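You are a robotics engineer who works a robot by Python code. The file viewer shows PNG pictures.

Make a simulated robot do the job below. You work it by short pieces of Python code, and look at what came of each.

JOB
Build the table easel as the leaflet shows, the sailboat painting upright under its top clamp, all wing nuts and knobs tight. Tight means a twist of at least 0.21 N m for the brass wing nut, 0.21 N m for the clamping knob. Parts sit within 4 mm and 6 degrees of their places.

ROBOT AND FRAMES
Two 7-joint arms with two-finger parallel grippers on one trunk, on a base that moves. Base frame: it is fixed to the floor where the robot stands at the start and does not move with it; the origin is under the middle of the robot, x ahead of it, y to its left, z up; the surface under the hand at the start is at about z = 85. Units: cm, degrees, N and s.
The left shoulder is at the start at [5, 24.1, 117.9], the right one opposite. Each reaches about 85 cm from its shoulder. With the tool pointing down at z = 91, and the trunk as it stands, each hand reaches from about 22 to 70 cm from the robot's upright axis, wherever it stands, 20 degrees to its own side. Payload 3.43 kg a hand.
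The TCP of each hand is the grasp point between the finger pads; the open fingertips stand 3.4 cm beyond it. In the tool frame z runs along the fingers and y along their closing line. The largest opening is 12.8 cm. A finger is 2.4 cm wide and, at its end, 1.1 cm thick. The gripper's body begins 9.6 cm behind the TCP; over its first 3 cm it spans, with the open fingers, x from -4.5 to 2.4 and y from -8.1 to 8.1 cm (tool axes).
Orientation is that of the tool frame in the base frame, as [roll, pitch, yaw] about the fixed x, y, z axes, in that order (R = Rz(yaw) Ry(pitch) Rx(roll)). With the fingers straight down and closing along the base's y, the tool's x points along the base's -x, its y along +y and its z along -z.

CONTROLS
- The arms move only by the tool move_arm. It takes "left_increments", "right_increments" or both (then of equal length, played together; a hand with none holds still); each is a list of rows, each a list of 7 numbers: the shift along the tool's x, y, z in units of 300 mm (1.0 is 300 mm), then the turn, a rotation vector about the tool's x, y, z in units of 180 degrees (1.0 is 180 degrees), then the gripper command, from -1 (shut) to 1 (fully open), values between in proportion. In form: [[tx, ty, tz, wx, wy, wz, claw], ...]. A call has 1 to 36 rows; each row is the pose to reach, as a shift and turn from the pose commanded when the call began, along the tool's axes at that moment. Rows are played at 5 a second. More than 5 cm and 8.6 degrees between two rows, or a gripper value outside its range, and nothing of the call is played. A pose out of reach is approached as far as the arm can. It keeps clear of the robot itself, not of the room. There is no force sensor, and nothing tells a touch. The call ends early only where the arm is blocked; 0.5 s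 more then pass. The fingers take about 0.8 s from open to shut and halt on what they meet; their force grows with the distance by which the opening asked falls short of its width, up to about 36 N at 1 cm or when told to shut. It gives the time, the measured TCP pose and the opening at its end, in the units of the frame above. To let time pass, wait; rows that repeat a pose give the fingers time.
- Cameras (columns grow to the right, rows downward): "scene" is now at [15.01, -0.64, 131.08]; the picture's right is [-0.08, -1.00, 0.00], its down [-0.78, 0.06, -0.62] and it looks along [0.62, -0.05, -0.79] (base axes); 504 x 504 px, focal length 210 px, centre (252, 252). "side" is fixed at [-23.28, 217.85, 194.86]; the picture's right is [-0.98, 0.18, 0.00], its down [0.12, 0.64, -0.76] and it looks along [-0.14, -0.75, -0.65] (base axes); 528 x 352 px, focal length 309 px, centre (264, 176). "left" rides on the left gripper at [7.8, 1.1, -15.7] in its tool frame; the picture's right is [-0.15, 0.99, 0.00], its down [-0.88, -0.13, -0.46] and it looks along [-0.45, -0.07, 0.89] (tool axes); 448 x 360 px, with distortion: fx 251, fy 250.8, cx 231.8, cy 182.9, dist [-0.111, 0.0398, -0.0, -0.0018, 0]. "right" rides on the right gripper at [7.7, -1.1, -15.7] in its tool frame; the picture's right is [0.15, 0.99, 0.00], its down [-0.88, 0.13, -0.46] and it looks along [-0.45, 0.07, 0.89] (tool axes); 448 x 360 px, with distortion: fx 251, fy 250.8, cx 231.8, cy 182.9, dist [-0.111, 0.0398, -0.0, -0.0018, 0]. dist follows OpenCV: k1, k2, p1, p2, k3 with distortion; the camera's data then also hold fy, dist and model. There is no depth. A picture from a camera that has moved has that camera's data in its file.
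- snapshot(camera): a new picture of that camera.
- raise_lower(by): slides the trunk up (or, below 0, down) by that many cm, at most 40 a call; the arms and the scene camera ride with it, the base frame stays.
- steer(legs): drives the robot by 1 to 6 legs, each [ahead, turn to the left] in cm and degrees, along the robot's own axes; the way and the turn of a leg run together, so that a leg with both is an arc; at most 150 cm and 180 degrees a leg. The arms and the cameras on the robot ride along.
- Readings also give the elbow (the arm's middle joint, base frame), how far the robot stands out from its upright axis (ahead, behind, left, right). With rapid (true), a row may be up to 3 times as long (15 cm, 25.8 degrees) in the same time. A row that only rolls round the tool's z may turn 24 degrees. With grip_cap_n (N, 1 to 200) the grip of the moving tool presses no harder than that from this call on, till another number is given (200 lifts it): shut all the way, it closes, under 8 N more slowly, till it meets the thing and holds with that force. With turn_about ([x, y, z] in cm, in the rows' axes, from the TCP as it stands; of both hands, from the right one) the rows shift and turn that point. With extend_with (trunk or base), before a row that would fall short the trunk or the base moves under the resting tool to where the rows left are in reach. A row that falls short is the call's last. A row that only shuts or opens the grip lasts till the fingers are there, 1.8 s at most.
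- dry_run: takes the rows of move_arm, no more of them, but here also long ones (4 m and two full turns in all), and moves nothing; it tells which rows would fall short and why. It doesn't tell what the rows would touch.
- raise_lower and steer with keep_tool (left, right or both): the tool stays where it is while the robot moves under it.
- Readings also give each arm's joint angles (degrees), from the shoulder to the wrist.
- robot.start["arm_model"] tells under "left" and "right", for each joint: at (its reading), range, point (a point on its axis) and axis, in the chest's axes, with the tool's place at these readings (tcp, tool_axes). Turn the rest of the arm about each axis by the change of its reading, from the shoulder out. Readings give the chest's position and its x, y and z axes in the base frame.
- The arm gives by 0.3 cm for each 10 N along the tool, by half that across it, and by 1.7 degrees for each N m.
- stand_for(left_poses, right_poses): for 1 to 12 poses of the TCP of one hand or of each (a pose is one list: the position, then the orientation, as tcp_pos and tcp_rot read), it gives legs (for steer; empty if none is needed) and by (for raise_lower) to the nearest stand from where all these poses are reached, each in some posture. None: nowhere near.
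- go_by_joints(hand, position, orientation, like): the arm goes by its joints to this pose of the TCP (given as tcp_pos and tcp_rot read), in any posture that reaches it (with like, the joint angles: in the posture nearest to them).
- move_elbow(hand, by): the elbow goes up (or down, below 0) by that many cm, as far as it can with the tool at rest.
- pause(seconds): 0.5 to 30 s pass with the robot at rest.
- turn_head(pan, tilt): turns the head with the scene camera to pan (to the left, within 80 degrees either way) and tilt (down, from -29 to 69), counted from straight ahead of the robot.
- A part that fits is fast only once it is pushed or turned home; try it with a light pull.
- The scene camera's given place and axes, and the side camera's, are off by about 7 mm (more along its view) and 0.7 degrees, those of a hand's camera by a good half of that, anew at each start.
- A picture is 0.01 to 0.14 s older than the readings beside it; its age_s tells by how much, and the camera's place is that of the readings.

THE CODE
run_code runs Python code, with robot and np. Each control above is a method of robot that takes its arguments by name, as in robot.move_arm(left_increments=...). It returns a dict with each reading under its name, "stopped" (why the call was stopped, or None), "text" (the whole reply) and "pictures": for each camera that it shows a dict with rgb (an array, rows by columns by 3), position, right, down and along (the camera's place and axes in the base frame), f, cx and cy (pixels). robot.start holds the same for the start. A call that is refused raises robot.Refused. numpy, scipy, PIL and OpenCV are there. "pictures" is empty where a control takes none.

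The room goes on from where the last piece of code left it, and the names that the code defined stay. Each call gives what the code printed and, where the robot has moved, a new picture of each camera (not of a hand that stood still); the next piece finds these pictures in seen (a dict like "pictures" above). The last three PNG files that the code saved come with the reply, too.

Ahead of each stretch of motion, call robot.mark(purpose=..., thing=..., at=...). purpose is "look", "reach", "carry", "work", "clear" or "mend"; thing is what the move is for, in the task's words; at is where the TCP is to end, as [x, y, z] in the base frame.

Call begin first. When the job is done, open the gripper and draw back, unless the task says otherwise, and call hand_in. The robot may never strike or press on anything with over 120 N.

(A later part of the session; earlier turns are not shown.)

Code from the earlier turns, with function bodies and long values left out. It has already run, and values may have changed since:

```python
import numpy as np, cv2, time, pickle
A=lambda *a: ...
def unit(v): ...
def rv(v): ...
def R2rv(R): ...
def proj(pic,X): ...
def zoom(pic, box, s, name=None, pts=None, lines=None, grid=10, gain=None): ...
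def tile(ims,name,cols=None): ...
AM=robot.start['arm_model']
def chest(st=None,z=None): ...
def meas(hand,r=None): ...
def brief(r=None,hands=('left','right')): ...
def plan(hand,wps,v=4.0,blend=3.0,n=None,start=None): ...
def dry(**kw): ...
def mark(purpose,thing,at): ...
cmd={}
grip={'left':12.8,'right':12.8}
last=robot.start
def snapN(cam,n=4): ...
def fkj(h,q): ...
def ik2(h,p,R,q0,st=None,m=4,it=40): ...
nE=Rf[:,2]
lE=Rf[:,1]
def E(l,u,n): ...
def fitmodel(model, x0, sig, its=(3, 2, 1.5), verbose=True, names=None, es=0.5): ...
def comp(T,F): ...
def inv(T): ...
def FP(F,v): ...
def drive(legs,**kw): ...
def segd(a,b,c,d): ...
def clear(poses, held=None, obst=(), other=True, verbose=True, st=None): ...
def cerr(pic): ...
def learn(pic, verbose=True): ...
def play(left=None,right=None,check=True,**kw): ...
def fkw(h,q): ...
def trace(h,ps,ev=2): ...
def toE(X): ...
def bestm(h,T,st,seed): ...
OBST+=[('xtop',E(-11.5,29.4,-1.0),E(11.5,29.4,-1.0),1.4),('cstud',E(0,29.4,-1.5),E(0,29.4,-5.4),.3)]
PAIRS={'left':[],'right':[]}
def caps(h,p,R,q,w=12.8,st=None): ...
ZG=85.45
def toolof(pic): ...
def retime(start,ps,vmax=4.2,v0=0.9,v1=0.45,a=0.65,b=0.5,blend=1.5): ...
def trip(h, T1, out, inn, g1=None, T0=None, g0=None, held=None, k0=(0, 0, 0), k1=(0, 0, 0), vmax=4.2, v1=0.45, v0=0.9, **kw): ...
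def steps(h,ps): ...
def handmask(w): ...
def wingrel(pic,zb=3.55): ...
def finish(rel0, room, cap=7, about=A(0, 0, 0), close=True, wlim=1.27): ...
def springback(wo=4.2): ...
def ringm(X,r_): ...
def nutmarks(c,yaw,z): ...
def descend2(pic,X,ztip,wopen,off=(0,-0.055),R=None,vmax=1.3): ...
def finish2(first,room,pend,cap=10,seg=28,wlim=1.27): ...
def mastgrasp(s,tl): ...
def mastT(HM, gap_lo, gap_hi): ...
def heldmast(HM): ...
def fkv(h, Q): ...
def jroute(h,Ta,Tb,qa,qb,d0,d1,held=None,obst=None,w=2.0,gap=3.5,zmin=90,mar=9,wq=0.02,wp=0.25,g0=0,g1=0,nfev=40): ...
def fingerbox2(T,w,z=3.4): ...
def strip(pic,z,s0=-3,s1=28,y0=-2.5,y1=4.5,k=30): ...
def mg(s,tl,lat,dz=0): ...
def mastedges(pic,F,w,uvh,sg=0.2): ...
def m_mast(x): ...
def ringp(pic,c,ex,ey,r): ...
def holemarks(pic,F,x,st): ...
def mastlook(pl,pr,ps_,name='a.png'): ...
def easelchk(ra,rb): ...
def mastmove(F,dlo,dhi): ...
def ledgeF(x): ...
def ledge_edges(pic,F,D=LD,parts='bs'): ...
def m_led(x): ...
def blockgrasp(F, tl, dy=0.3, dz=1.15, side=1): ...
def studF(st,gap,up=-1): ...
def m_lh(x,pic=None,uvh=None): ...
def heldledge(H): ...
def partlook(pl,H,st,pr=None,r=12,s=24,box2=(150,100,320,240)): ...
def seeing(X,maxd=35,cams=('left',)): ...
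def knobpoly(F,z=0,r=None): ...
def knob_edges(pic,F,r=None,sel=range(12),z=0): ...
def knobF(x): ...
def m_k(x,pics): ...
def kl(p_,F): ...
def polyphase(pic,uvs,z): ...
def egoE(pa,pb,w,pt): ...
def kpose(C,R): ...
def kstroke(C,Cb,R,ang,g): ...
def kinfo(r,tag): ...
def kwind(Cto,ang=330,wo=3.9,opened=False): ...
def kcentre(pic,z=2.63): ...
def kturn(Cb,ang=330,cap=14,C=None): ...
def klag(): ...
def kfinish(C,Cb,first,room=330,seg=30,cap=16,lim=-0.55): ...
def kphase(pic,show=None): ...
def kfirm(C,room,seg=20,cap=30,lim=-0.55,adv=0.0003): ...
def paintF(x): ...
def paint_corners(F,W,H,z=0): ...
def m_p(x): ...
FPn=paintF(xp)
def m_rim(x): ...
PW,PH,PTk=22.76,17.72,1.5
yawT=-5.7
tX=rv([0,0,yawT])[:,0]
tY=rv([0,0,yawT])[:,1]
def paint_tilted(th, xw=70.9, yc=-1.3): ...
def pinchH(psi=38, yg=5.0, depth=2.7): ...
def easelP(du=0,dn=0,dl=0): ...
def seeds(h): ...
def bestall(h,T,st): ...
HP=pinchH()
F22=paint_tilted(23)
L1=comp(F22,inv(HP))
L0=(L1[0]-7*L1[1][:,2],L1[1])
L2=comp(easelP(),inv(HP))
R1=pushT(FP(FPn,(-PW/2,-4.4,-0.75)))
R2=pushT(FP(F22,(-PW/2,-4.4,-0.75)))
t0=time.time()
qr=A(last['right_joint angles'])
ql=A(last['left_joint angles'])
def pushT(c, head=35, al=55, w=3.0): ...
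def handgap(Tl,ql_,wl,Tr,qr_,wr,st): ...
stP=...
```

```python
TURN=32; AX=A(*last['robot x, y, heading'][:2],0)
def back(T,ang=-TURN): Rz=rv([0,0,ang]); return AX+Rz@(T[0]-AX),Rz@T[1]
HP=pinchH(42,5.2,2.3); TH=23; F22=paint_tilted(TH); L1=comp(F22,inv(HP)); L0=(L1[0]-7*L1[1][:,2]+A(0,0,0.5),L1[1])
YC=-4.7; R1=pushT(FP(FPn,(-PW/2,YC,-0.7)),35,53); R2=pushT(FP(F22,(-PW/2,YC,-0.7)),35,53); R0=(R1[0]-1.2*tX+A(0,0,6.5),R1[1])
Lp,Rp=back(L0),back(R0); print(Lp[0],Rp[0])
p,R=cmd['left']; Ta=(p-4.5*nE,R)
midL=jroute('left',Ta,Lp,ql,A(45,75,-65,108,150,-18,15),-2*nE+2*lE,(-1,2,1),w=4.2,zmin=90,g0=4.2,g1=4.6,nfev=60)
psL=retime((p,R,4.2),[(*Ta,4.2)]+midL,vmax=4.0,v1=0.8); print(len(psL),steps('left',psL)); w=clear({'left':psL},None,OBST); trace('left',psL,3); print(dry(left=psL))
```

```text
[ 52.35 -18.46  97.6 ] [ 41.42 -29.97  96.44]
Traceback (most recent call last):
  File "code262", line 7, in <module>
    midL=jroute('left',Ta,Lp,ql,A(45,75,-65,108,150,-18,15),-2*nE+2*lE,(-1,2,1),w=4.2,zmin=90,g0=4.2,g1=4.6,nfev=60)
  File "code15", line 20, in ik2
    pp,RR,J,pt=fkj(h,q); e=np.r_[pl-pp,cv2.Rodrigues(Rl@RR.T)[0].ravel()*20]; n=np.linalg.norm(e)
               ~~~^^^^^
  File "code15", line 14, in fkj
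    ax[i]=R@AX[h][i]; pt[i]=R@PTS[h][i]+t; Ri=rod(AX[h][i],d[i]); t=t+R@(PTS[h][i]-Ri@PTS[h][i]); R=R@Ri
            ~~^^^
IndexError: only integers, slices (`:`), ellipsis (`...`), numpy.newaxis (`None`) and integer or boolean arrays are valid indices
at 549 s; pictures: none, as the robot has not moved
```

```python
BAX=AX.copy(); AX={h:np.array([unit(a) for a in AM[h]['axis']]) for h in('left','right')}
def back(T,ang=-TURN): Rz=rv([0,0,ang]); return BAX+Rz@(T[0]-BAX),Rz@T[1]
print(fkw('left',ql)[0],meas('left')[0],fkw('right',qr)[0],meas('right')[0])
midL=jroute('left',Ta,Lp,ql,A(45,75,-65,108,150,-18,15),-2*nE+2*lE,(-1,2,1),w=4.2,zmin=90,g0=4.2,g1=4.6,nfev=60)
psL=retime((p,R,4.2),[(*Ta,4.2)]+midL,vmax=4.0,v1=0.8); print(len(psL),steps('left',psL)); w=clear({'left':psL},None,OBST); trace('left',psL,3); print(dry(left=psL))
```

```text
[ 44.66 -42.66  98.2 ] [ 44.8  -42.67  98.23] [ 34.35 -66.45 104.74] [ 34.33 -66.5  104.93]
jroute cost 380 length 151 q mid [ 126.   24. -138.   93.  133.  -77.  -18.]
43 (np.float64(1.9973751510357085), np.float64(7.2426024664363675))
rows 43 ik {'left': 0.02} closest [((1.2, 0), ('left', 'finger', 'shelf')), ((1.8, 0), ('left', 'finger', 'cstud')), ((3.2, 0), ('left', 'finger', 'mast')), ((3.4, 23), ('left', 'wrist', 'nutTL')), ((3.5, 23), ('left', 'body', 'uprL')), ((3.9, 23), ('left', 'fore', 'nutTL'))]
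   left q end [ 115.  103. -137.  117.  162.  -23.   11.] min [  81.  -13. -137.   85.   42. -113.  -86.] max [115. 103. -96. 117. 162. -23.  13.]
   0 [ 44. -43.  99.] 0.0 [  98.   -5. -125.   97.   42. -113.  -86.] [ 37. -22. 121.]
   3 [ 40. -41. 100.] 0.0 [ 105.  -13. -127.   97.   59. -113.  -74.] [ 34. -24. 125.]
   6 [ 41. -39.  99.] 0.0 [ 106.  -11. -124.   90.   72. -113.  -62.] [ 34. -24. 125.]
   9 [ 41. -37.  99.] 0.0 [ 105.   -6. -119.   86.   81. -113.  -50.] [ 37. -22. 125.]
   12 [ 42. -34.  98.] 0.0 [ 104.    2. -113.   85.   90. -112.  -38.] [ 40. -19. 125.]
   15 [ 42. -32.  98.] 0.0 [ 103.   12. -108.   86.   97. -109.  -26.] [ 43. -15. 124.]
   18 [ 42. -30.  98.] 0.0 [ 103.   24. -104.   89.  103. -105.  -14.] [ 45.  -9. 124.]
   21 [ 43. -27.  98.] 0.0 [ 102.   37. -101.   93.  109.  -98.   -5.] [ 47.  -3. 123.]
   24 [ 44. -25.  98.] 0.0 [100.  49. -98.  96. 115. -90.   2.] [ 47.   4. 121.]
   27 [ 45. -24.  98.] 0.0 [ 96.  62. -96.  98. 121. -81.   8.] [ 46.  10. 119.]
   30 [ 47. -23.  98.] 0.0 [ 92.  73. -96. 101. 128. -70.  11.] [ 44.  16. 118.]
   33 [ 48. -21.  98.] 0.0 [ 87.  83. -96. 104. 138. -57.  13.] [ 41.  20. 117.]
   36 [ 50. -20.  98.] 0.01 [ 82.  92. -99. 109. 152. -42.  10.] [ 37.  24. 117.]
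   39 [ 52. -18.  98.] 0.02 [ 107.  101. -128.  115.  162.  -28.    9.] [ 34.  27. 115.]
   42 [ 52. -18.  98.] 0.01 [ 115.  103. -137.  117.  162.  -23.   11.] [ 33.  27. 114.]
every row is in reach
at 549 s; pictures: scene, side
```

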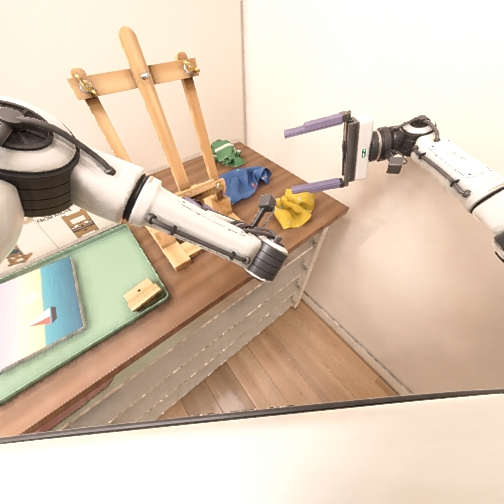

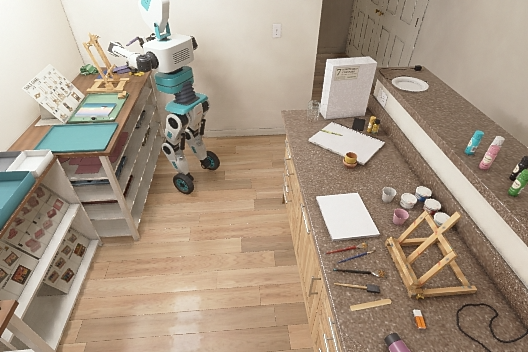

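```python
def flipT(T): return T[0],T[1]@rv([0,0,180])
for nm,T in (('sea',Lp),('sky',flipT(Lp))):
    print(nm,np.linalg.norm(R2rv(R.T@T[1])))
    ps=trip('left',T,-4.5*nE,(0,0,0),g1=4.6,k0=-2*nE+3*lE,k1=(-2,3,1),v1=0.8,q6max=108)
    print(len(ps),steps('left',ps)); w=clear({'left':ps},None,OBST); trace('left',ps,4); print(dry(left=ps))
L2=comp(easelP(),inv(HP))
for T in (L2,flipT(L2)):
    for seed in (A(110,60,-100,85,138,-61,-35),A(110,60,-100,85,138,-61,145),A(110,60,-100,85,-42,61,-35),A(110,60,-100,85,-42,61,145)):
        print(ik2('left',T[0],T[1],seed,m=6,it=100))
    print('cam',toE(FP(T,(7.8,1.1,-15.7))))
```

```text
sea 87.3732305042553
route cost 12.2 [ -0. -10.  -4.  -5.  -5.  -4.  -7.   5.  -1.   2.   9.  -3.]
17 (np.float64(4.022669831289338), np.float64(7.601519615662157))
rows 17 ik {'left': 0.02} closest [((1.2, 0), ('left', 'finger', 'shelf')), ((1.8, 0), ('left', 'finger', 'cstud')), ((3.2, 0), ('left', 'finger', 'mast')), ((3.4, 10), ('left', 'finger', 'nutLL')), ((4.1, 10), ('left', 'body', 'table')), ((4.2, 0), ('left', 'finger', 'xlow'))]
   left q end [  56.   98.  -86.  117. -162.  -23.  -21.] min [  56.  -12. -145.   97. -162. -113. -112.] max [109. 100. -86. 134.  53. -19. -21.]
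   0 [ 44. -43.  99.] 0.0 [  98.   -5. -125.   97.   42. -113.  -86.] [ 37. -22. 121.]
   4 [ 40. -40.  98.] 0.01 [ 107.   -8. -135.  116.   41. -109.  -73.] [ 36. -23. 126.]
   8 [ 42. -34.  97.] 0.0 [  94.   29. -145.  133.  -25. -101. -102.] [ 47.  -6. 118.]
   12 [ 47. -24.  97.] 0.01 [ 101.   90. -145.  129.  -91.  -29.  -93.] [ 38.  23. 117.]
   16 [ 52. -18.  98.] 0.02 [  56.   98.  -86.  117. -162.  -23.  -21.] [ 35.  26. 119.]
every row is in reach
sky 139.4254333380128
route cost 4.2 [ 1. -2.  2.  3. -3.  2. -2. -6.  3. -2. -7.  3.]
24 (np.float64(2.2602131430224204), np.float64(7.575811502391279))
rows 24 ik {'left': 0.02} closest [((1.2, 0), ('left', 'finger', 'shelf')), ((1.8, 0), ('left', 'finger', 'cstud')), ((3.2, 0), ('left', 'finger', 'mast')), ((3.4, 12), ('left', 'finger', 'nutLL')), ((4.2, 0), ('left', 'finger', 'xlow')), ((4.7, 12), ('left', 'finger', 'stud'))]
   left q end [ 121.  105. -142.  117.  156.  -24. -164.] min [  98.  -12. -142.   97.   42. -113. -164.] max [ 121.  106. -105.  134.  156.  -23.  -69.]
   0 [ 44. -43.  99.] 0.0 [  98.   -5. -125.   97.   42. -113.  -86.] [ 37. -22. 121.]
   4 [ 41. -38. 100.] 0.0 [ 107.    1. -120.  112.   56. -110.  -73.] [ 39. -20. 126.]
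   8 [ 43. -33. 100.] 0.0 [ 109.   29. -111.  127.   58.  -93.  -69.] [ 46.  -6. 127.]
   12 [ 46. -28. 100.] 0.01 [ 107.   62. -106.  134.   62.  -68.  -75.] [ 46.  11. 122.]
   16 [ 49. -23. 100.] 0.01 [ 102.   90. -107.  131.   80.  -38.  -94.] [ 38.  23. 118.]
   20 [ 51. -18.  98.] 0.0 [ 109.  104. -128.  121.  143.  -23. -152.] [ 32.  27. 115.]
   23 [ 52. -18.  98.] 0.0 [ 121.  105. -142.  117.  156.  -24. -164.] [ 32.  27. 113.]
every row is in reach
(array([ 112.48,   59.74, -100.99,   82.52,  136.19,  -65.44,  -32.81]), 0.0, array([ 45.55,  10.12, 124.13]))
(array([ 94.84,  59.45, -75.27,  82.51, 123.69, -72.49, -26.49]), 0.0, array([ 46.4 ,   9.31, 119.84]))
(array([  52.9 ,   39.54,   -8.04,  101.38, -102.57,   99.88, -166.  ]), 9.18, array([ 45.63,  10.44, 112.54]))
(array([ 112.49,   59.74, -100.99,   82.52,  -43.81,   65.44,  147.2 ]), 0.0, array([ 45.55,  10.12, 124.13]))
cam [28.59 26.66 -1.99]
(array([  55.41,   60.66,  -23.09,  101.67,   92.26,  -77.84, -166.  ]), 16.57, array([ 42.16,  18.33, 116.97]))
(array([ 112.47,   59.71, -100.99,   82.46,  136.2 ,  -65.45,  147.17]), 0.0, array([ 45.55,  10.1 , 124.14]))
(array([ 112.48,   59.71, -100.98,   82.46,  -43.8 ,   65.46,  -32.83]), 0.0, array([ 45.55,  10.1 , 124.14]))
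(array([ 94.85,  59.42, -75.27,  82.46, -56.31,  72.51, -26.51]), 0.0, array([ 46.4 ,   9.29, 119.84]))
cam [18.15 38.29 -3.99]
at 549 s; pictures: scene, side
```

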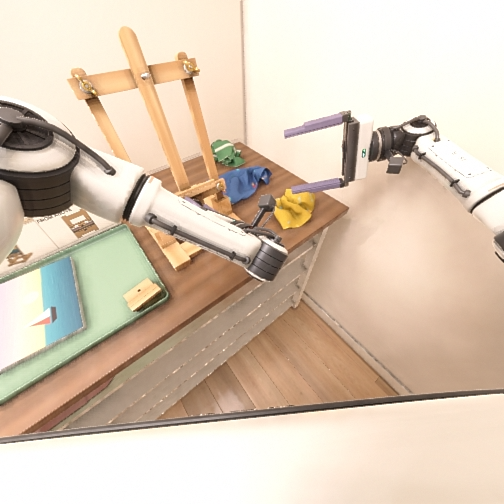

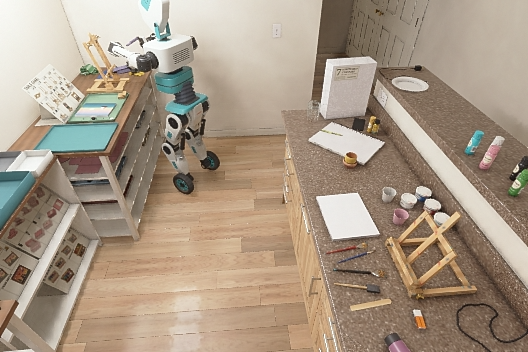

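```python
res=[]
for x0 in (np.r_[0,0,0,20,-20,0,0, 0,10,0,25,-40,15,0, 0,10,0,15,-40,15,0.],np.r_[0,0,0,20,-30,10,20, 0,10,0,25,-60,25,30, 0,10,0,15,-50,20,20.]):
    mid=jroute('left',Ta,Lp,ql,A(70,98,-95,117,155,-23,15),-2*nE+2*lE,(-1,2,1),w=4.2,zmin=89.5,gap=3.2,g0=4.2,g1=4.6,nfev=80,x0=x0,mar=5)
    ps=retime((p,R,4.2),[(*Ta,4.2)]+mid,vmax=4.4,v1=0.8); res.append(ps); print(len(ps),steps('left',ps)); w=clear({'left':ps},None,OBST); trace('left',ps,4); print(dry(left=ps))
```

```text
jroute cost 380 length 151 q mid [ 125.   24. -137.   92.  132.  -78.  -18.]
40 (np.float64(1.996505460459937), np.float64(7.960646610978768))
rows 40 ik {'left': 0.02} closest [((1.2, 0), ('left', 'finger', 'shelf')), ((1.8, 0), ('left', 'finger', 'cstud')), ((3.1, 21), ('left', 'wrist', 'nutTL')), ((3.2, 0), ('left', 'finger', 'mast')), ((3.3, 21), ('left', 'body', 'uprL')), ((3.6, 21), ('left', 'fore', 'nutTL'))]
   left q end [ 115.  103. -137.  117.  162.  -23.   11.] min [  83.  -13. -137.   84.   42. -113.  -86.] max [115. 103. -98. 117. 162. -23.  12.]
   0 [ 44. -43.  99.] 0.0 [  98.   -5. -125.   97.   42. -113.  -86.] [ 37. -22. 121.]
   4 [ 41. -40. 100.] 0.0 [ 106.  -13. -126.   94.   65. -113.  -69.] [ 34. -24. 125.]
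   8 [ 41. -37.  99.] 0.0 [ 106.   -7. -121.   86.   82. -113.  -52.] [ 36. -23. 125.]
   12 [ 42. -33.  98.] 0.0 [ 104.    5. -113.   85.   93. -112.  -35.] [ 40. -18. 125.]
   16 [ 42. -30.  98.] 0.0 [ 104.   21. -107.   88.  103. -106.  -17.] [ 45. -11. 124.]
   20 [ 43. -27.  98.] 0.0 [ 102.   39. -102.   93.  112.  -96.   -4.] [ 47.  -1. 123.]
   24 [ 45. -24.  98.] 0.0 [ 98.  58. -99.  97. 121. -84.   5.] [ 47.   8. 120.]
   28 [ 47. -22.  98.] 0.0 [ 92.  74. -98. 100. 131. -68.  11.] [ 43.  17. 118.]
   32 [ 50. -20.  98.] 0.01 [  85.   89. -100.  106.  147.  -48.   11.] [ 38.  23. 117.]
   36 [ 52. -18.  98.] 0.01 [ 108.  101. -130.  115.  162.  -28.    9.] [ 33.  27. 115.]
   39 [ 52. -18.  98.] 0.01 [ 115.  103. -137.  117.  162.  -23.   11.] [ 33.  27. 114.]
every row is in reach
jroute cost 380 length 151 q mid [ 125.   24. -137.   92.  133.  -78.  -18.]
40 (np.float64(1.9964790261450067), np.float64(7.96064539795464))
rows 40 ik {'left': 0.02} closest [((1.2, 0), ('left', 'finger', 'shelf')), ((1.8, 0), ('left', 'finger', 'cstud')), ((3.1, 21), ('left', 'wrist', 'nutTL')), ((3.2, 0), ('left', 'finger', 'mast')), ((3.3, 21), ('left', 'body', 'uprL')), ((3.6, 21), ('left', 'fore', 'nutTL'))]
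   left q end [ 115.  103. -137.  117.  162.  -23.   11.] min [  83.  -13. -137.   84.   42. -113.  -86.] max [115. 103. -98. 117. 162. -23.  12.]
   0 [ 44. -43.  99.] 0.0 [  98.   -5. -125.   97.   42. -113.  -86.] [ 37. -22. 121.]
   4 [ 41. -40. 100.] 0.0 [ 106.  -13. -126.   94.   65. -113.  -69.] [ 34. -24. 125.]
   8 [ 41. -37.  99.] 0.0 [ 106.   -7. -121.   86.   82. -113.  -52.] [ 36. -23. 125.]
   12 [ 42. -33.  98.] 0.0 [ 104.    5. -113.   85.   93. -112.  -35.] [ 40. -18. 125.]
   16 [ 42. -30.  98.] 0.0 [ 104.   21. -107.   88.  103. -106.  -17.] [ 45. -11. 124.]
   20 [ 43. -27.  98.] 0.0 [ 102.   39. -102.   93.  112.  -96.   -4.] [ 47.  -1. 123.]
   24 [ 45. -24.  98.] 0.0 [ 98.  58. -99.  97. 121. -84.   5.] [ 47.   8. 120.]
   28 [ 47. -22.  98.] 0.0 [ 92.  74. -98. 100. 131. -68.  11.] [ 43.  17. 118.]
   32 [ 50. -20.  98.] 0.01 [  85.   89. -100.  106.  147.  -48.   11.] [ 38.  23. 117.]
   36 [ 52. -18.  98.] 0.01 [ 108.  101. -130.  115.  162.  -28.    9.] [ 33.  27. 115.]
   39 [ 52. -18.  98.] 0.01 [ 115.  103. -137.  117.  162.  -23.   11.] [ 33.  27. 114.]
every row is in reach
at 549 s; pictures: scene, side
```

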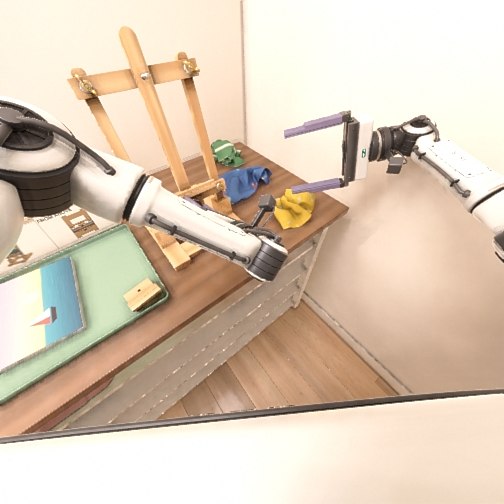

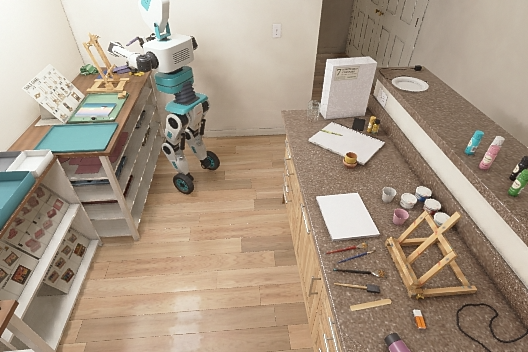

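```python
TH=26; F22=paint_tilted(TH); L1=comp(F22,inv(HP)); L0=(L1[0]-7*L1[1][:,2]+A(0,0,0.3),L1[1]); R2=pushT(FP(F22,(-PW/2,YC,-0.7)),35,53); Lp=back(L0)
mid=jroute('left',Ta,Lp,ql,A(70,98,-95,117,150,-25,15),-2*nE+2*lE,(-1,2,1),w=4.2,zmin=90,gap=4.5,g0=4.2,g1=4.6,nfev=80,mar=7)
psL=retime((p,R,4.2),[(*Ta,4.2)]+mid,vmax=4.4,v1=0.8)
cl=cmd['left']; ql0=last['left_joint angles']; cmd['left']=Lp; last['left_joint angles']=list(ik2('left',*Lp,A(70,98,-95,117,150,-25,15),m=6,it=100)[0])
try: psR=trip('right',Rp,(0,0,0),(0,0,0),g1=3.0,k0=(-5,2,0),k1=(-3,-3,2),v1=0.8,vmax=3.6)
finally: cmd['left']=cl; last['left_joint angles']=ql0
print(len(psL),len(psR),steps('right',psR)); trace('right',psR,4)
n0=len(psL)-len(psR)+3; psR2=[(*cmd['right'],grip['right'])]*n0+psR
w=clear({'left':psL,'right':psR2},None,OBST); print(dry(left=psL+[psL[-1]]*3,right=psR2))
print(sorted([(v,k) for k,v in w.items() if k[0][0]=='L'])[:4]); print(sorted([(v,k) for k,v in w.items() if k[0]=='right'])[:6])
```

```text
jroute cost 382 length 152 q mid [ 122.   30. -127.   95.  124.  -83.  -10.]
route cost 1.1 [-0.  0.  0. -2.  2.  1. -0.  0. -0. -1.  0. -1.]
40 15 (np.float64(3.5476315789518766), np.float64(5.388653473681731))
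   0 [ 34. -66. 105.] 0.0 [  67.   39.  -56.   56.  -41.   75. -164.] [ -8. -65. 109.]
   4 [ 32. -56. 103.] 0.0 [  66.   54.  -66.   98.  -57.   45. -134.] [-15. -67. 110.]
   8 [ 35. -42. 101.] 0.02 [  85.   38.  -88.  119. -117.   46.  -53.] [ -6. -66. 116.]
   12 [ 40. -31.  97.] 0.0 [  87.    5.  -91.  104. -126.   69.  -28.] [  9. -57. 116.]
   14 [ 41. -30.  96.] 0.02 [  86.    2.  -91.  101. -126.   70.  -28.] [ 10. -55. 116.]
rows 43 ik {'left': 0.02, 'right': 0.02} closest [((1.2, 0), ('left', 'finger', 'shelf')), ((1.8, 0), ('left', 'finger', 'cstud')), ((3.2, 0), ('left', 'finger', 'mast')), ((4.0, 0), ('right', 'wrist', 'wall')), ((4.2, 0), ('left', 'finger', 'xlow')), ((4.4, 21), ('left', 'wrist', 'nutTL'))]
   left q end [ 100.  100. -122.  117.  162.  -23.   17.] min [  86.  -13. -128.   86.   42. -113.  -86.] max [106. 100. -97. 117. 162. -23.  19.]
   right q end [  86.    2.  -91.  101. -126.   70.  -28.] min [  63.    2.  -91.   52. -126.   35. -165.] max [ 87.  54. -56. 119. -41.  77. -28.]
every row is in reach
[((9.7, 42), ('Lfinger', 'Rfinger')), ((15.5, 42), ('Lfinger', 'Rbody')), ((15.7, 12), ('Lwrist', 'Rfinger')), ((15.8, 9), ('Lbody', 'Rfinger'))]
[((4.0, 0), ('right', 'wrist', 'wall')), ((4.5, 0), ('right', 'fore', 'wall')), ((5.3, 0), ('right', 'flange', 'wall')), ((5.4, 42), ('right', 'finger', 'nutLL')), ((6.7, 42), ('right', 'finger', 'stud')), ((6.7, 42), ('right', 'finger', 'table'))]
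at 549 s; pictures: scene, side
```

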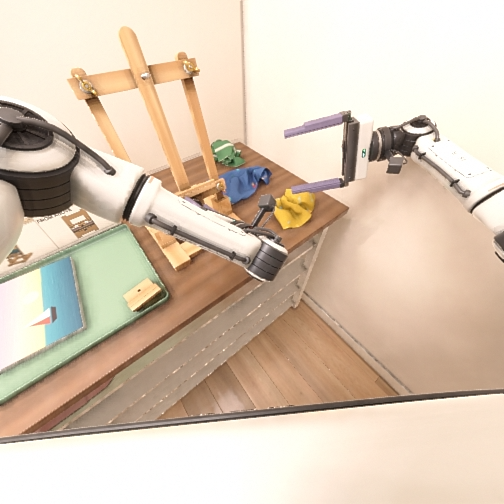

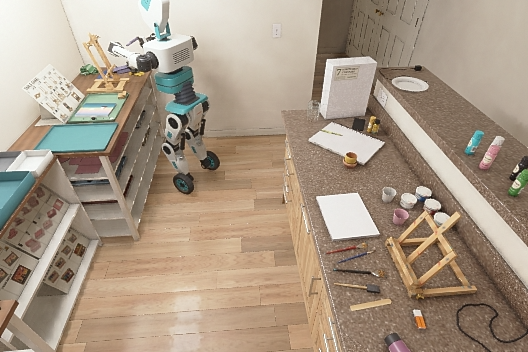

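```python
psL2=psL+[psL[-1]]*3
mark('reach','sailboat painting',Lp[0])
play(left=psL2,right=psR2,grip_cap_n=200)
R1b=pushT(FP(paint_tilted(0),(-PW/2,YC,-0.7)),35,53)
seqR=[(*back(T),3.0) for T in (R0,R1,R1b,pushT(FP(paint_tilted(13),(-PW/2,YC,-0.7)),35,53),R2,R2,R2)]
seqL=[(*back(T),4.6) for T in (L0,L0,L0,L0,L0,L1,(L1[0]+A(0,0,3),L1[1]))]
print(dry(left=seqL,right=seqR))
s27=snapN('scene',4); l149=snapN('left',3); r89=snapN('right',3); learn(l149); learn(r89)
```

```text
Traceback (most recent call last):
  File "code267", line 3, in <module>
    play(left=psL2,right=psR2,grip_cap_n=200)
    ~~~~^^^^^^^^^^^^^^^^^^^^^^^^^^^^^^^^^^^^^
RuntimeError: right hand would fall short: row 31, 32, 33, 34, 35, 36 (row 31: the arm would meet the other arm; short by 1.3 cm and 2.0 degrees; the last pose is in reach with the trunk moved by -30.0 cm; with extend_with the robot looks for a place from which the rows are in reach)
at 549 s; pictures: scene, side
```

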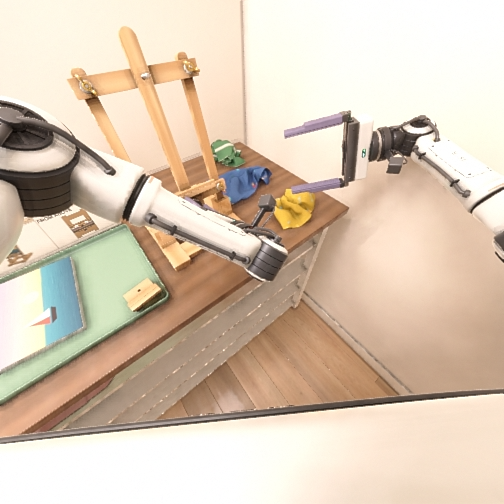

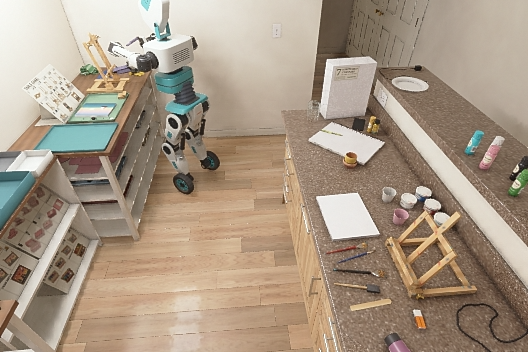

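```python
assert 'every row is in reach' in dry(left=psL2,right=psR2)
mark('reach','sailboat painting',Lp[0])
play(left=psL2,right=psR2,check=False,grip_cap_n=200)
R1b=pushT(FP(paint_tilted(0),(-PW/2,YC,-0.7)),35,53)
seqR=[(*back(T),3.0) for T in (R0,R1,R1b,pushT(FP(paint_tilted(13),(-PW/2,YC,-0.7)),35,53),R2,R2,R2)]
seqL=[(*back(T),4.6) for T in (L0,L0,L0,L0,L0,L1,(L1[0]+A(0,0,3),L1[1]))]
print(dry(left=seqL,right=seqR))
s27=snapN('scene',4); l149=snapN('left',3); r89=snapN('right',3); learn(l149); learn(r89)
```

```text
t 558.9 stopped None base [-2.8, -14.76, -40.1] chest z 117.94
  left [ 52.75 -18.78  98.55] [-110.0, -16.7, -166.5] w 4.58 q [104.5, 100.9, -125.5, 117.2, 159.4, -22.5, 18.2] err(tool) [ 0.01  0.21 -0.  ] [-0.02 -0.29  0.28]
  right [ 41.59 -30.05  96.58] [142.8, -0.4, 92.9] w 3.02 q [83.6, 1.9, -88.9, 100.7, -127.8, 71.7, -29.3] err(tool) [-0.08  0.21 -0.01] [-0.2   0.26  0.32]
left hand would fall short: row 6, 7 (row 6: joint 3, 5 at its end (1 is at the shoulder); short by 3.7 cm and 0.0 degrees; another posture of the arm reaches the last pose; with extend_with the robot looks for a place from which the rows are in reach)
shots [('scene', 285)]
shots [('left', 286)]
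shots [('right', 287)]
learn [ 0.    0.01 -0.01  0.   -0.01  0.01] err now [-0.06  0.18 -0.07] [-0.16 -0.26  0.37]
learn [-0.01  0.01  0.08  0.08 -0.04 -0.  ] err now [-0.04  0.01  0.03] [-0.16  0.09  0.34]
at 559 s; pictures: scene, right, left, side
```

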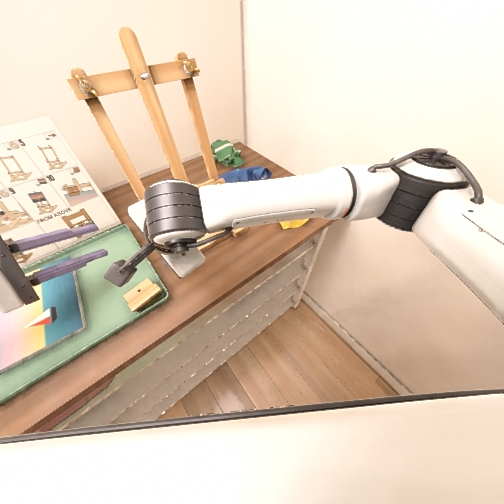

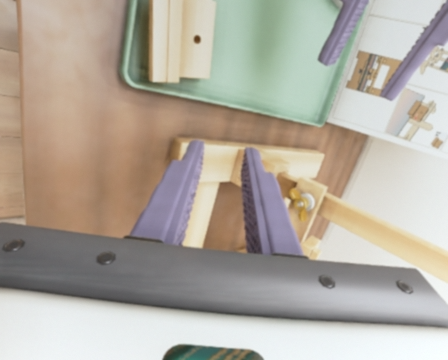

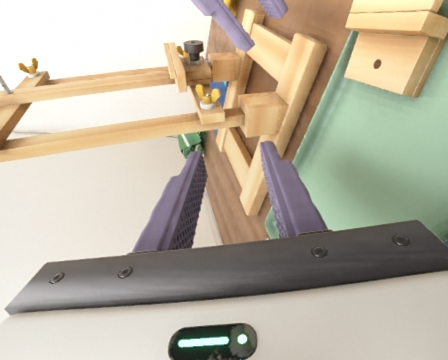

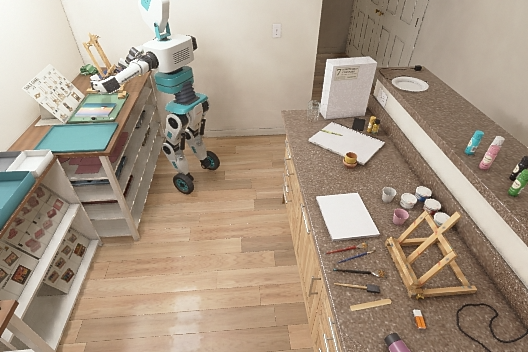

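```python
ql=A(last['left_joint angles']); print(last['left_elbow'])
def selfmotion(h,T,q0,st=None,n=40,step=6):
    out=[]; 
    for sg in(1,-1):
        q=A(q0); c,Rc=chest(st); pl=Rc.T@(T[0]-c); Rl=Rc.T@T[1]; vp=None; row=[]
        for k in range(n):
            for it in range(30):
                pp,RR,J,pt=fkj(h,q); e=np.r_[pl-pp,cv2.Rodrigues(Rl@RR.T)[0].ravel()*20]
                if np.linalg.norm(e)<0.01: break
                q=q+np.degrees(J.T@np.linalg.solve(J@J.T+0.5*np.eye(6),e*min(1,8/np.linalg.norm(e))))
            row.append((q.round(0),(Rc@pt[3]+c).round(0))); v=np.linalg.svd(J)[2][-1]; v=v*sg*np.sign(v[0]) if vp is None else v*np.sign(v@vp); vp=v; q=q+step*v
        out=row[::-1]+out if sg<0 else row
    return out
for nm,T in (('L0',back(L0)),('L1',back(L1))):
    print(nm)
    for q_,el in selfmotion('left',T,ql,n=14,step=14)[::2]: print('  ',q_,el)
```

```text
[33.44, 26.81, 115.68]
L0
   [-11. 112. -31. 117. 233. -33. -44.] [ 38.  21. 128.]
   [  4. 105. -40. 117. 218. -26. -32.] [ 37.  23. 125.]
   [ 21. 101. -53. 117. 205. -24. -21.] [ 36.  24. 123.]
   [ 39.  99. -68. 117. 194. -22. -11.] [ 35.  25. 121.]
   [ 58.  99. -85. 117. 184. -22.  -3.] [ 35.  26. 120.]
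   [  77.   99. -101.  117.  175.  -22.    5.] [ 34.  26. 118.]
   [  96.  100. -118.  117.  165.  -22.   14.] [ 34.  26. 117.]
   [ 105.  101. -125.  117.  159.  -23.   19.] [ 33.  27. 116.]
   [ 121.  104. -139.  117.  146.  -25.   30.] [ 33.  27. 113.]
   [ 136.  110. -148.  117.  131.  -30.   42.] [ 31.  27. 110.]
   [ 150.  120. -153.  117.  115.  -40.   53.] [ 30.  25. 104.]
   [ 161.  134. -152.  117.  101.  -55.   60.] [28. 21. 98.]
   [ 172.  148. -148.  117.   90.  -72.   62.] [26. 15. 92.]
   [ 183.  163. -141.  117.   80.  -90.   60.] [26.  7. 89.]
L1
   [ -3.  77. -15. 113. 134. -18.  40.] [ 37.  23. 111.]
   [  6.  82. -28. 113. 151. -15.  26.] [ 38.  22. 113.]
   [ 21.  84. -44. 113. 164. -13.  15.] [ 39.  22. 114.]
   [ 38.  85. -62. 113. 173. -13.   6.] [ 39.  22. 115.]
   [ 56.  86. -81. 113. 181. -13.  -0.] [ 39.  22. 116.]
   [  74.   86. -101.  113.  187.  -13.   -6.] [ 40.  22. 116.]
   [  92.   85. -120.  113.  195.  -13.  -13.] [ 40.  21. 117.]
   [ 101.   85. -129.  113.  199.  -14.  -17.] [ 40.  21. 118.]
   [ 116.   83. -146.  113.  210.  -15.  -26.] [ 40.  21. 119.]
   [ 128.   79. -161.  113.  225.  -17.  -39.] [ 41.  20. 121.]
   [ 135.   71. -173.  113.  242.  -24.  -52.] [ 42.  18. 124.]
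   [ 136.   59. -183.  113.  258.  -36.  -61.] [ 43.  13. 128.]
   [ 133.   43. -192.  113.  271.  -53.  -63.] [ 44.   6. 132.]
   [ 127.   27. -200.  113.  281.  -70.  -61.] [ 44.  -3. 133.]
at 559 s; pictures: none, as the robot has not moved
```

```python
def testpinch(turn,th,psi,extra=3):
    H=pinchH(psi,5.2,2.3); La=comp(paint_tilted(th),inv(H)); Lb=(La[0]-4.5*La[1][:,2],La[1]); Lc=(La[0]+extra*La[1][:,2],La[1])
    W=[(*back(T,-turn),4.6) for T in (Lb,La,Lc)]; ps=plan('left',W,v=1.5,blend=0.5)
    q=ql.copy(); qs=[]
    for P_ in ps: q,e,el=ik2('left',P_[0],P_[1],q,m=2); qs.append(q)
    qq=ik2('left',*back(La,-turn),qs[-4],m=2)
    t=dry(left=ps); print(turn,th,psi,len(ps),qq[0].round(0),qq[1],qq[2].round(0),t[:110])
for turn,th,psi in ((32,26,42),(32,33,42),(32,33,50),(32,38,42),(26,26,42),(26,33,42),(26,33,50),(26,30,55),(32,30,55),(38,33,42)): testpinch(turn,th,psi)
```

```text
32 26 42 9 [ 19.  84. -42. 113. 162. -14.  16.] 0.02 [ 39.  22. 114.] left hand would fall short: row 4, 5, 6, 7, 8, 9 (row 4: joint 3, 5 at its end (1 is at the shoulder); short b
32 33 42 10 [  97.   84. -116.  111.  150.  -17.   41.] 0.0 [ 40.  21. 118.] every row is in reach
32 33 50 11 [ 69.  82. -87. 104. 161. -28.  28.] 0.0 [ 41.  20. 116.] every row is in reach
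32 38 42 12 [  97.   82. -110.  109.  136.  -23.   61.] 0.02 [ 41.  20. 118.] every row is in reach
26 26 42 10 [ 121.  100. -145.  116.  162.  -15.   15.] 0.0 [ 34.  26. 114.] left hand would fall short: row 8, 9, 10 (row 8: joint 3, 5 at its end (1 is at the shoulder); short by 0.8 cm
26 33 42 10 [  93.   96. -112.  115.  146.  -18.   43.] 0.01 [ 36.  25. 117.] every row is in reach
26 33 50 10 [ 125.   93. -145.  108.  162.  -28.   26.] 0.03 [ 37.  24. 116.] left hand would fall short: row 8, 9, 10 (row 8: joint 3, 5 at its end (1 is at the shoulder); short by 0.8 cm
26 30 55 10 [ 125.   94. -145.  108.  162.  -31.   23.] 1.74 [ 37.  24. 116.] left hand would fall short: row 6, 7, 8, 9, 10 (row 6: joint 3, 5 at its end (1 is at the shoulder); short by 
32 30 55 12 [ 31.  76. -47.  99. 155. -36.  26.] 0.01 [ 40.  20. 111.] left hand would fall short: row 4, 5, 6, 7, 8, 9, 10, 11, 12 (row 4: joint 3, 5 at its end (1 is at the should
38 33 42 13 [  98.   73. -118.  107.  160.  -16.   34.] 0.01 [ 44.  16. 119.] every row is in reach
at 559 s; pictures: scene, side
```

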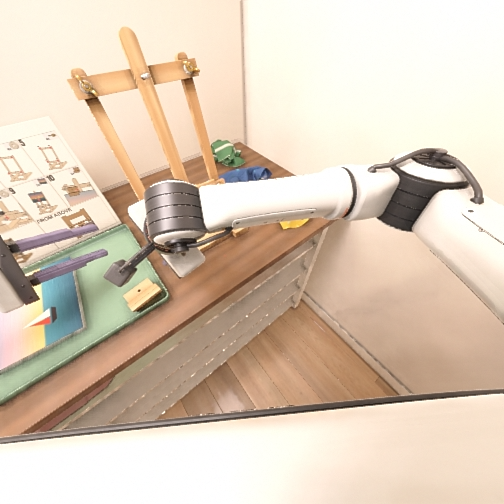

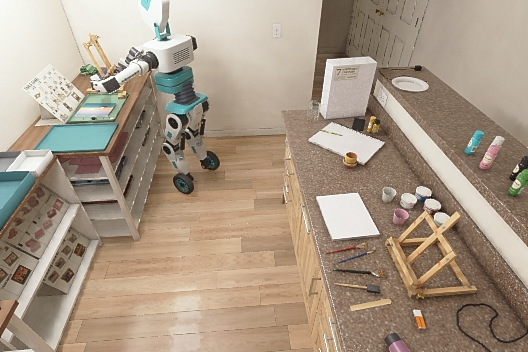

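```python
TH=34; F22=paint_tilted(TH); L1=comp(F22,inv(HP))
def arcT(th,xw=70.9,yc=-1.3,hc=-0.68,YC_=None,k=0.35):
    c=FP(paint_tilted(th,xw,yc),(-PW/2,YC if YC_ is None else YC_,hc)); T=pushT(c,35,53); Rd=rv(tY*th*k); return c+Rd@(T[0]-c),Rd@T[1]
seqR=[(*back(T),3.0) for T in [R1,arcT(0)]+[arcT(t) for t in np.linspace(5,TH,6)]+[arcT(TH)]*6]
Lb=(L1[0]-5*L1[1][:,2],L1[1]); seqL=[(*cmd['left'],4.6)]*7+plan('left',[(*back(Lb),4.6),(*back(L1),4.6)],n=7,blend=0.5)
t=dry(left=seqL,right=seqR); print(t); w=clear({'left':seqL,'right':seqR},None,[]); print(sorted([(v,k) for k,v in w.items() if k[0][0]=='L'])[:4])
for nm in('left','right'): print(nm,'lowest',min(min(a[2],b[2])-r_ for n_,a,b,r_ in caps(nm,*cmd[nm],A(last[nm+'_joint angles']),grip[nm])))
if 'every row' in t:
    mark('reach','sailboat painting',R0[0]); drive([[0,TURN]])
    s28=snapN('scene',4); l150=snapN('left',4); r90=snapN('right',4)
    print(cerr(l150),cerr(r90))
    def pl_(pic,F): 
        C=paint_corners(F,PW,PH); B=paint_corners(F,PW,PH,-PTk); return [proj(pic,np.linspace(C[i],C[(i+1)%4],12)) for i in range(4)]+[proj(pic,np.linspace(B[3],B[0],12))]
    tile([zoom(l150,(0,0,448,360),2,grid=20,lines=pl_(l150,FPn)),zoom(r90,(0,0,448,360),2,grid=20,lines=pl_(r90,FPn))],'a.png',2); time.sleep(0.4)
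```

```text
every row is in reach
rows 14 ik {'left': 0.01, 'right': 0.01} closest [((0.2, 1), ('right', 'finger', 'table')), ((3.9, 13), ('Lfinger', 'Rfinger')), ((8.5, 1), ('right', 'body', 'table')), ((8.8, 6), ('left', 'finger', 'table')), ((9.5, 0), ('left', 'body', 'table')), ((11.2, 1), ('Lfinger', 'Rbody'))]
   left q end [  96.   84. -114.  111.  146.  -18.   46.] min [  96.   84. -125.  111.  143.  -25.   18.] max [ 105.  101. -113.  117.  160.  -18.   48.]
   right q end [  90.   -5.  -79.   70. -103.   73.  -55.] min [  78.   -5.  -95.   70. -135.   63.  -55.] max [  90.    2.  -79.   97. -103.   73.  -29.]
[((3.9, 13), ('Lfinger', 'Rfinger')), ((11.2, 1), ('Lfinger', 'Rbody')), ((13.9, 13), ('Lbody', 'Rfinger')), ((15.0, 13), ('Lcam', 'Rcam'))]
left lowest 94.06466953544098
right lowest 92.1180013587239
None
t 561.0 stopped None base [-2.72, -14.38, -7.3] chest z 117.94
  left [46.12 11.57 98.61] [-109.7, -17.1, -133.9] w 4.58 q [104.9, 100.9, -126.0, 117.1, 160.2, -22.6, 17.7] err(tool) [0.15 0.15 0.06] [ 0.25 -0.04 -0.08]
  right [42.82 -3.69 96.74] [142.8, -0.4, 125.6] w 3.02 q [83.7, 2.0, -88.9, 100.7, -127.7, 71.7, -29.3] err(tool) [ 0.03  0.3  -0.05] [-0.15  0.19  0.27]
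shots [('scene', 288)]
shots [('left', 289)]
shots [('right', 290)]
(array([ 0.05,  0.05, -0.04]), array([ 0.14, -0.07, -0.03])) (array([ 0.05,  0.06, -0.09]), array([-0.12,  0.16,  0.28]))
at 561 s; pictures: scene, right, left, side, a.png
```

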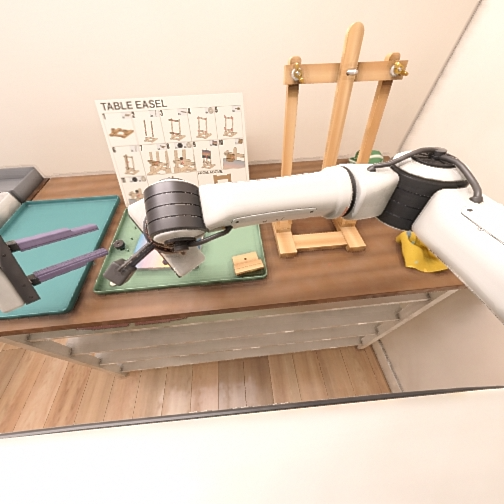

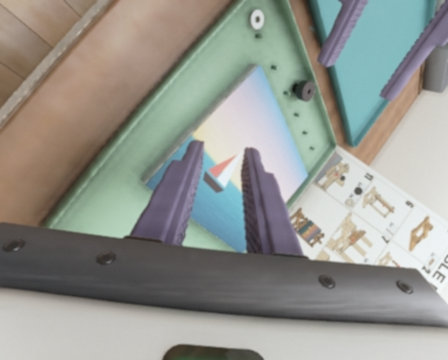

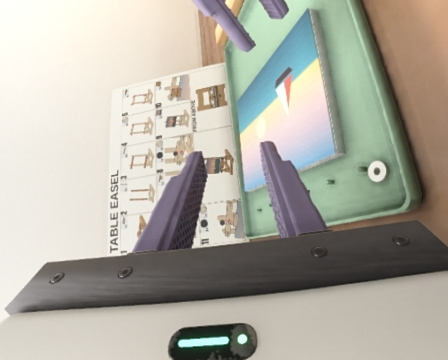

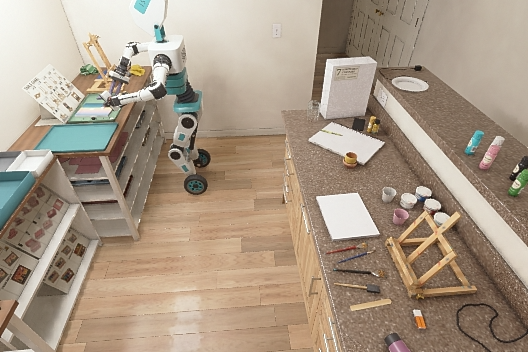

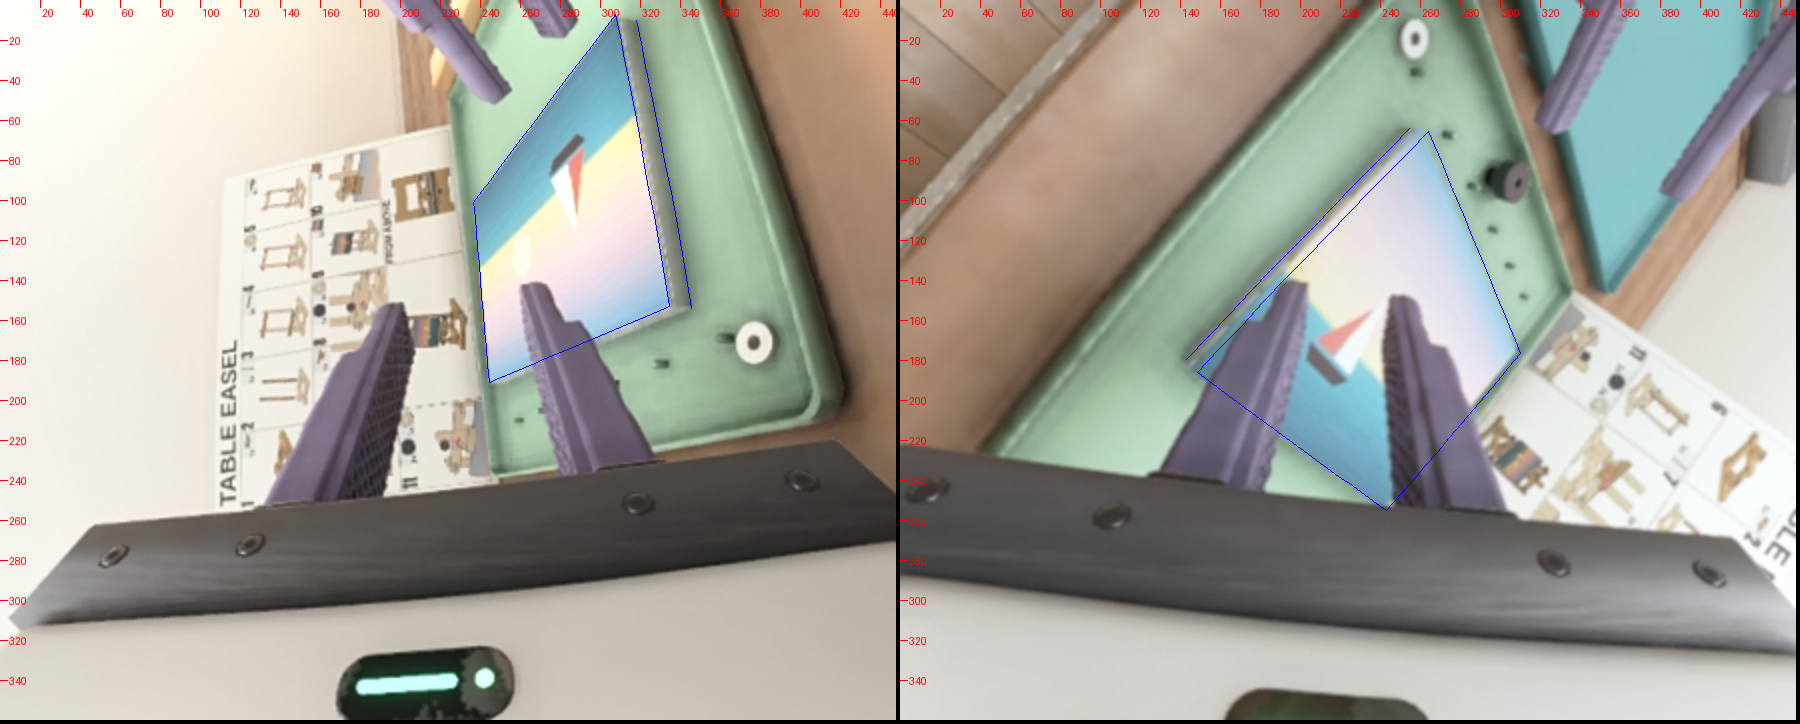

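```python
for h in cmd: PAIRS[h]=[[cmd[h],cmd[h]]]*2
def fingerlines(pic,T,w):
    L=[]
    for s in(-1,1):
        P=lambda x,y,z: FP(T,(x,s*(w/2+y),z))
        L.append(proj(pic,np.array([P(-1.2,0,0.2),P(-1.2,0,3.4),P(1.2,0,3.4),P(1.2,0,0.2)]))); L.append(proj(pic,np.array([P(1.2,0,3.4),P(1.2,1.1,3.4),P(1.2,1.1,0.2)])))
    return L
Tr=toolof(r90)
tile([zoom(l150,(190,0,330,70),12,grid=10),zoom(l150,(190,0,330,70),12,grid=10,lines=fingerlines(l150,Tr,3.02)+pl_(l150,FPn))],'a.png',1); time.sleep(0.4)
def paint_edges(pic,F,sides=(0,1,2,3),bottom=(3,),rng={}):
    C=paint_corners(F,PW,PH); B=paint_corners(F,PW,PH,-PTk); M=[]
    for i in sides: s0,s1=rng.get(i,(0,1)); a,b=C[i],C[(i+1)%4]; M.append(('e',pic,a+(b-a)*s0,a+(b-a)*s1))
    for i in bottom: s0,s1=rng.get(i,(0,1)); a,b=B[i],B[(i+1)%4]; M.append(('e',pic,a+(b-a)*s0,a+(b-a)*s1))
    return M
x=fitmodel(lambda x:paint_edges(l150,paintF([x[0],x[1],87.0,x[2]]),rng={2:(0.68,1)}),[57.35,-2.22,-10.3],[.3,.3,1],names='x y yaw'.split())
```

```text
fit x=57.26(0.02) y=-2.16(0.03) yaw=-10.54(0.17)
  res 289e:0.1 289e:-0.2 289e:0.0 289e:0.4 289e:-0.5
at 561 s; pictures: a.png
```

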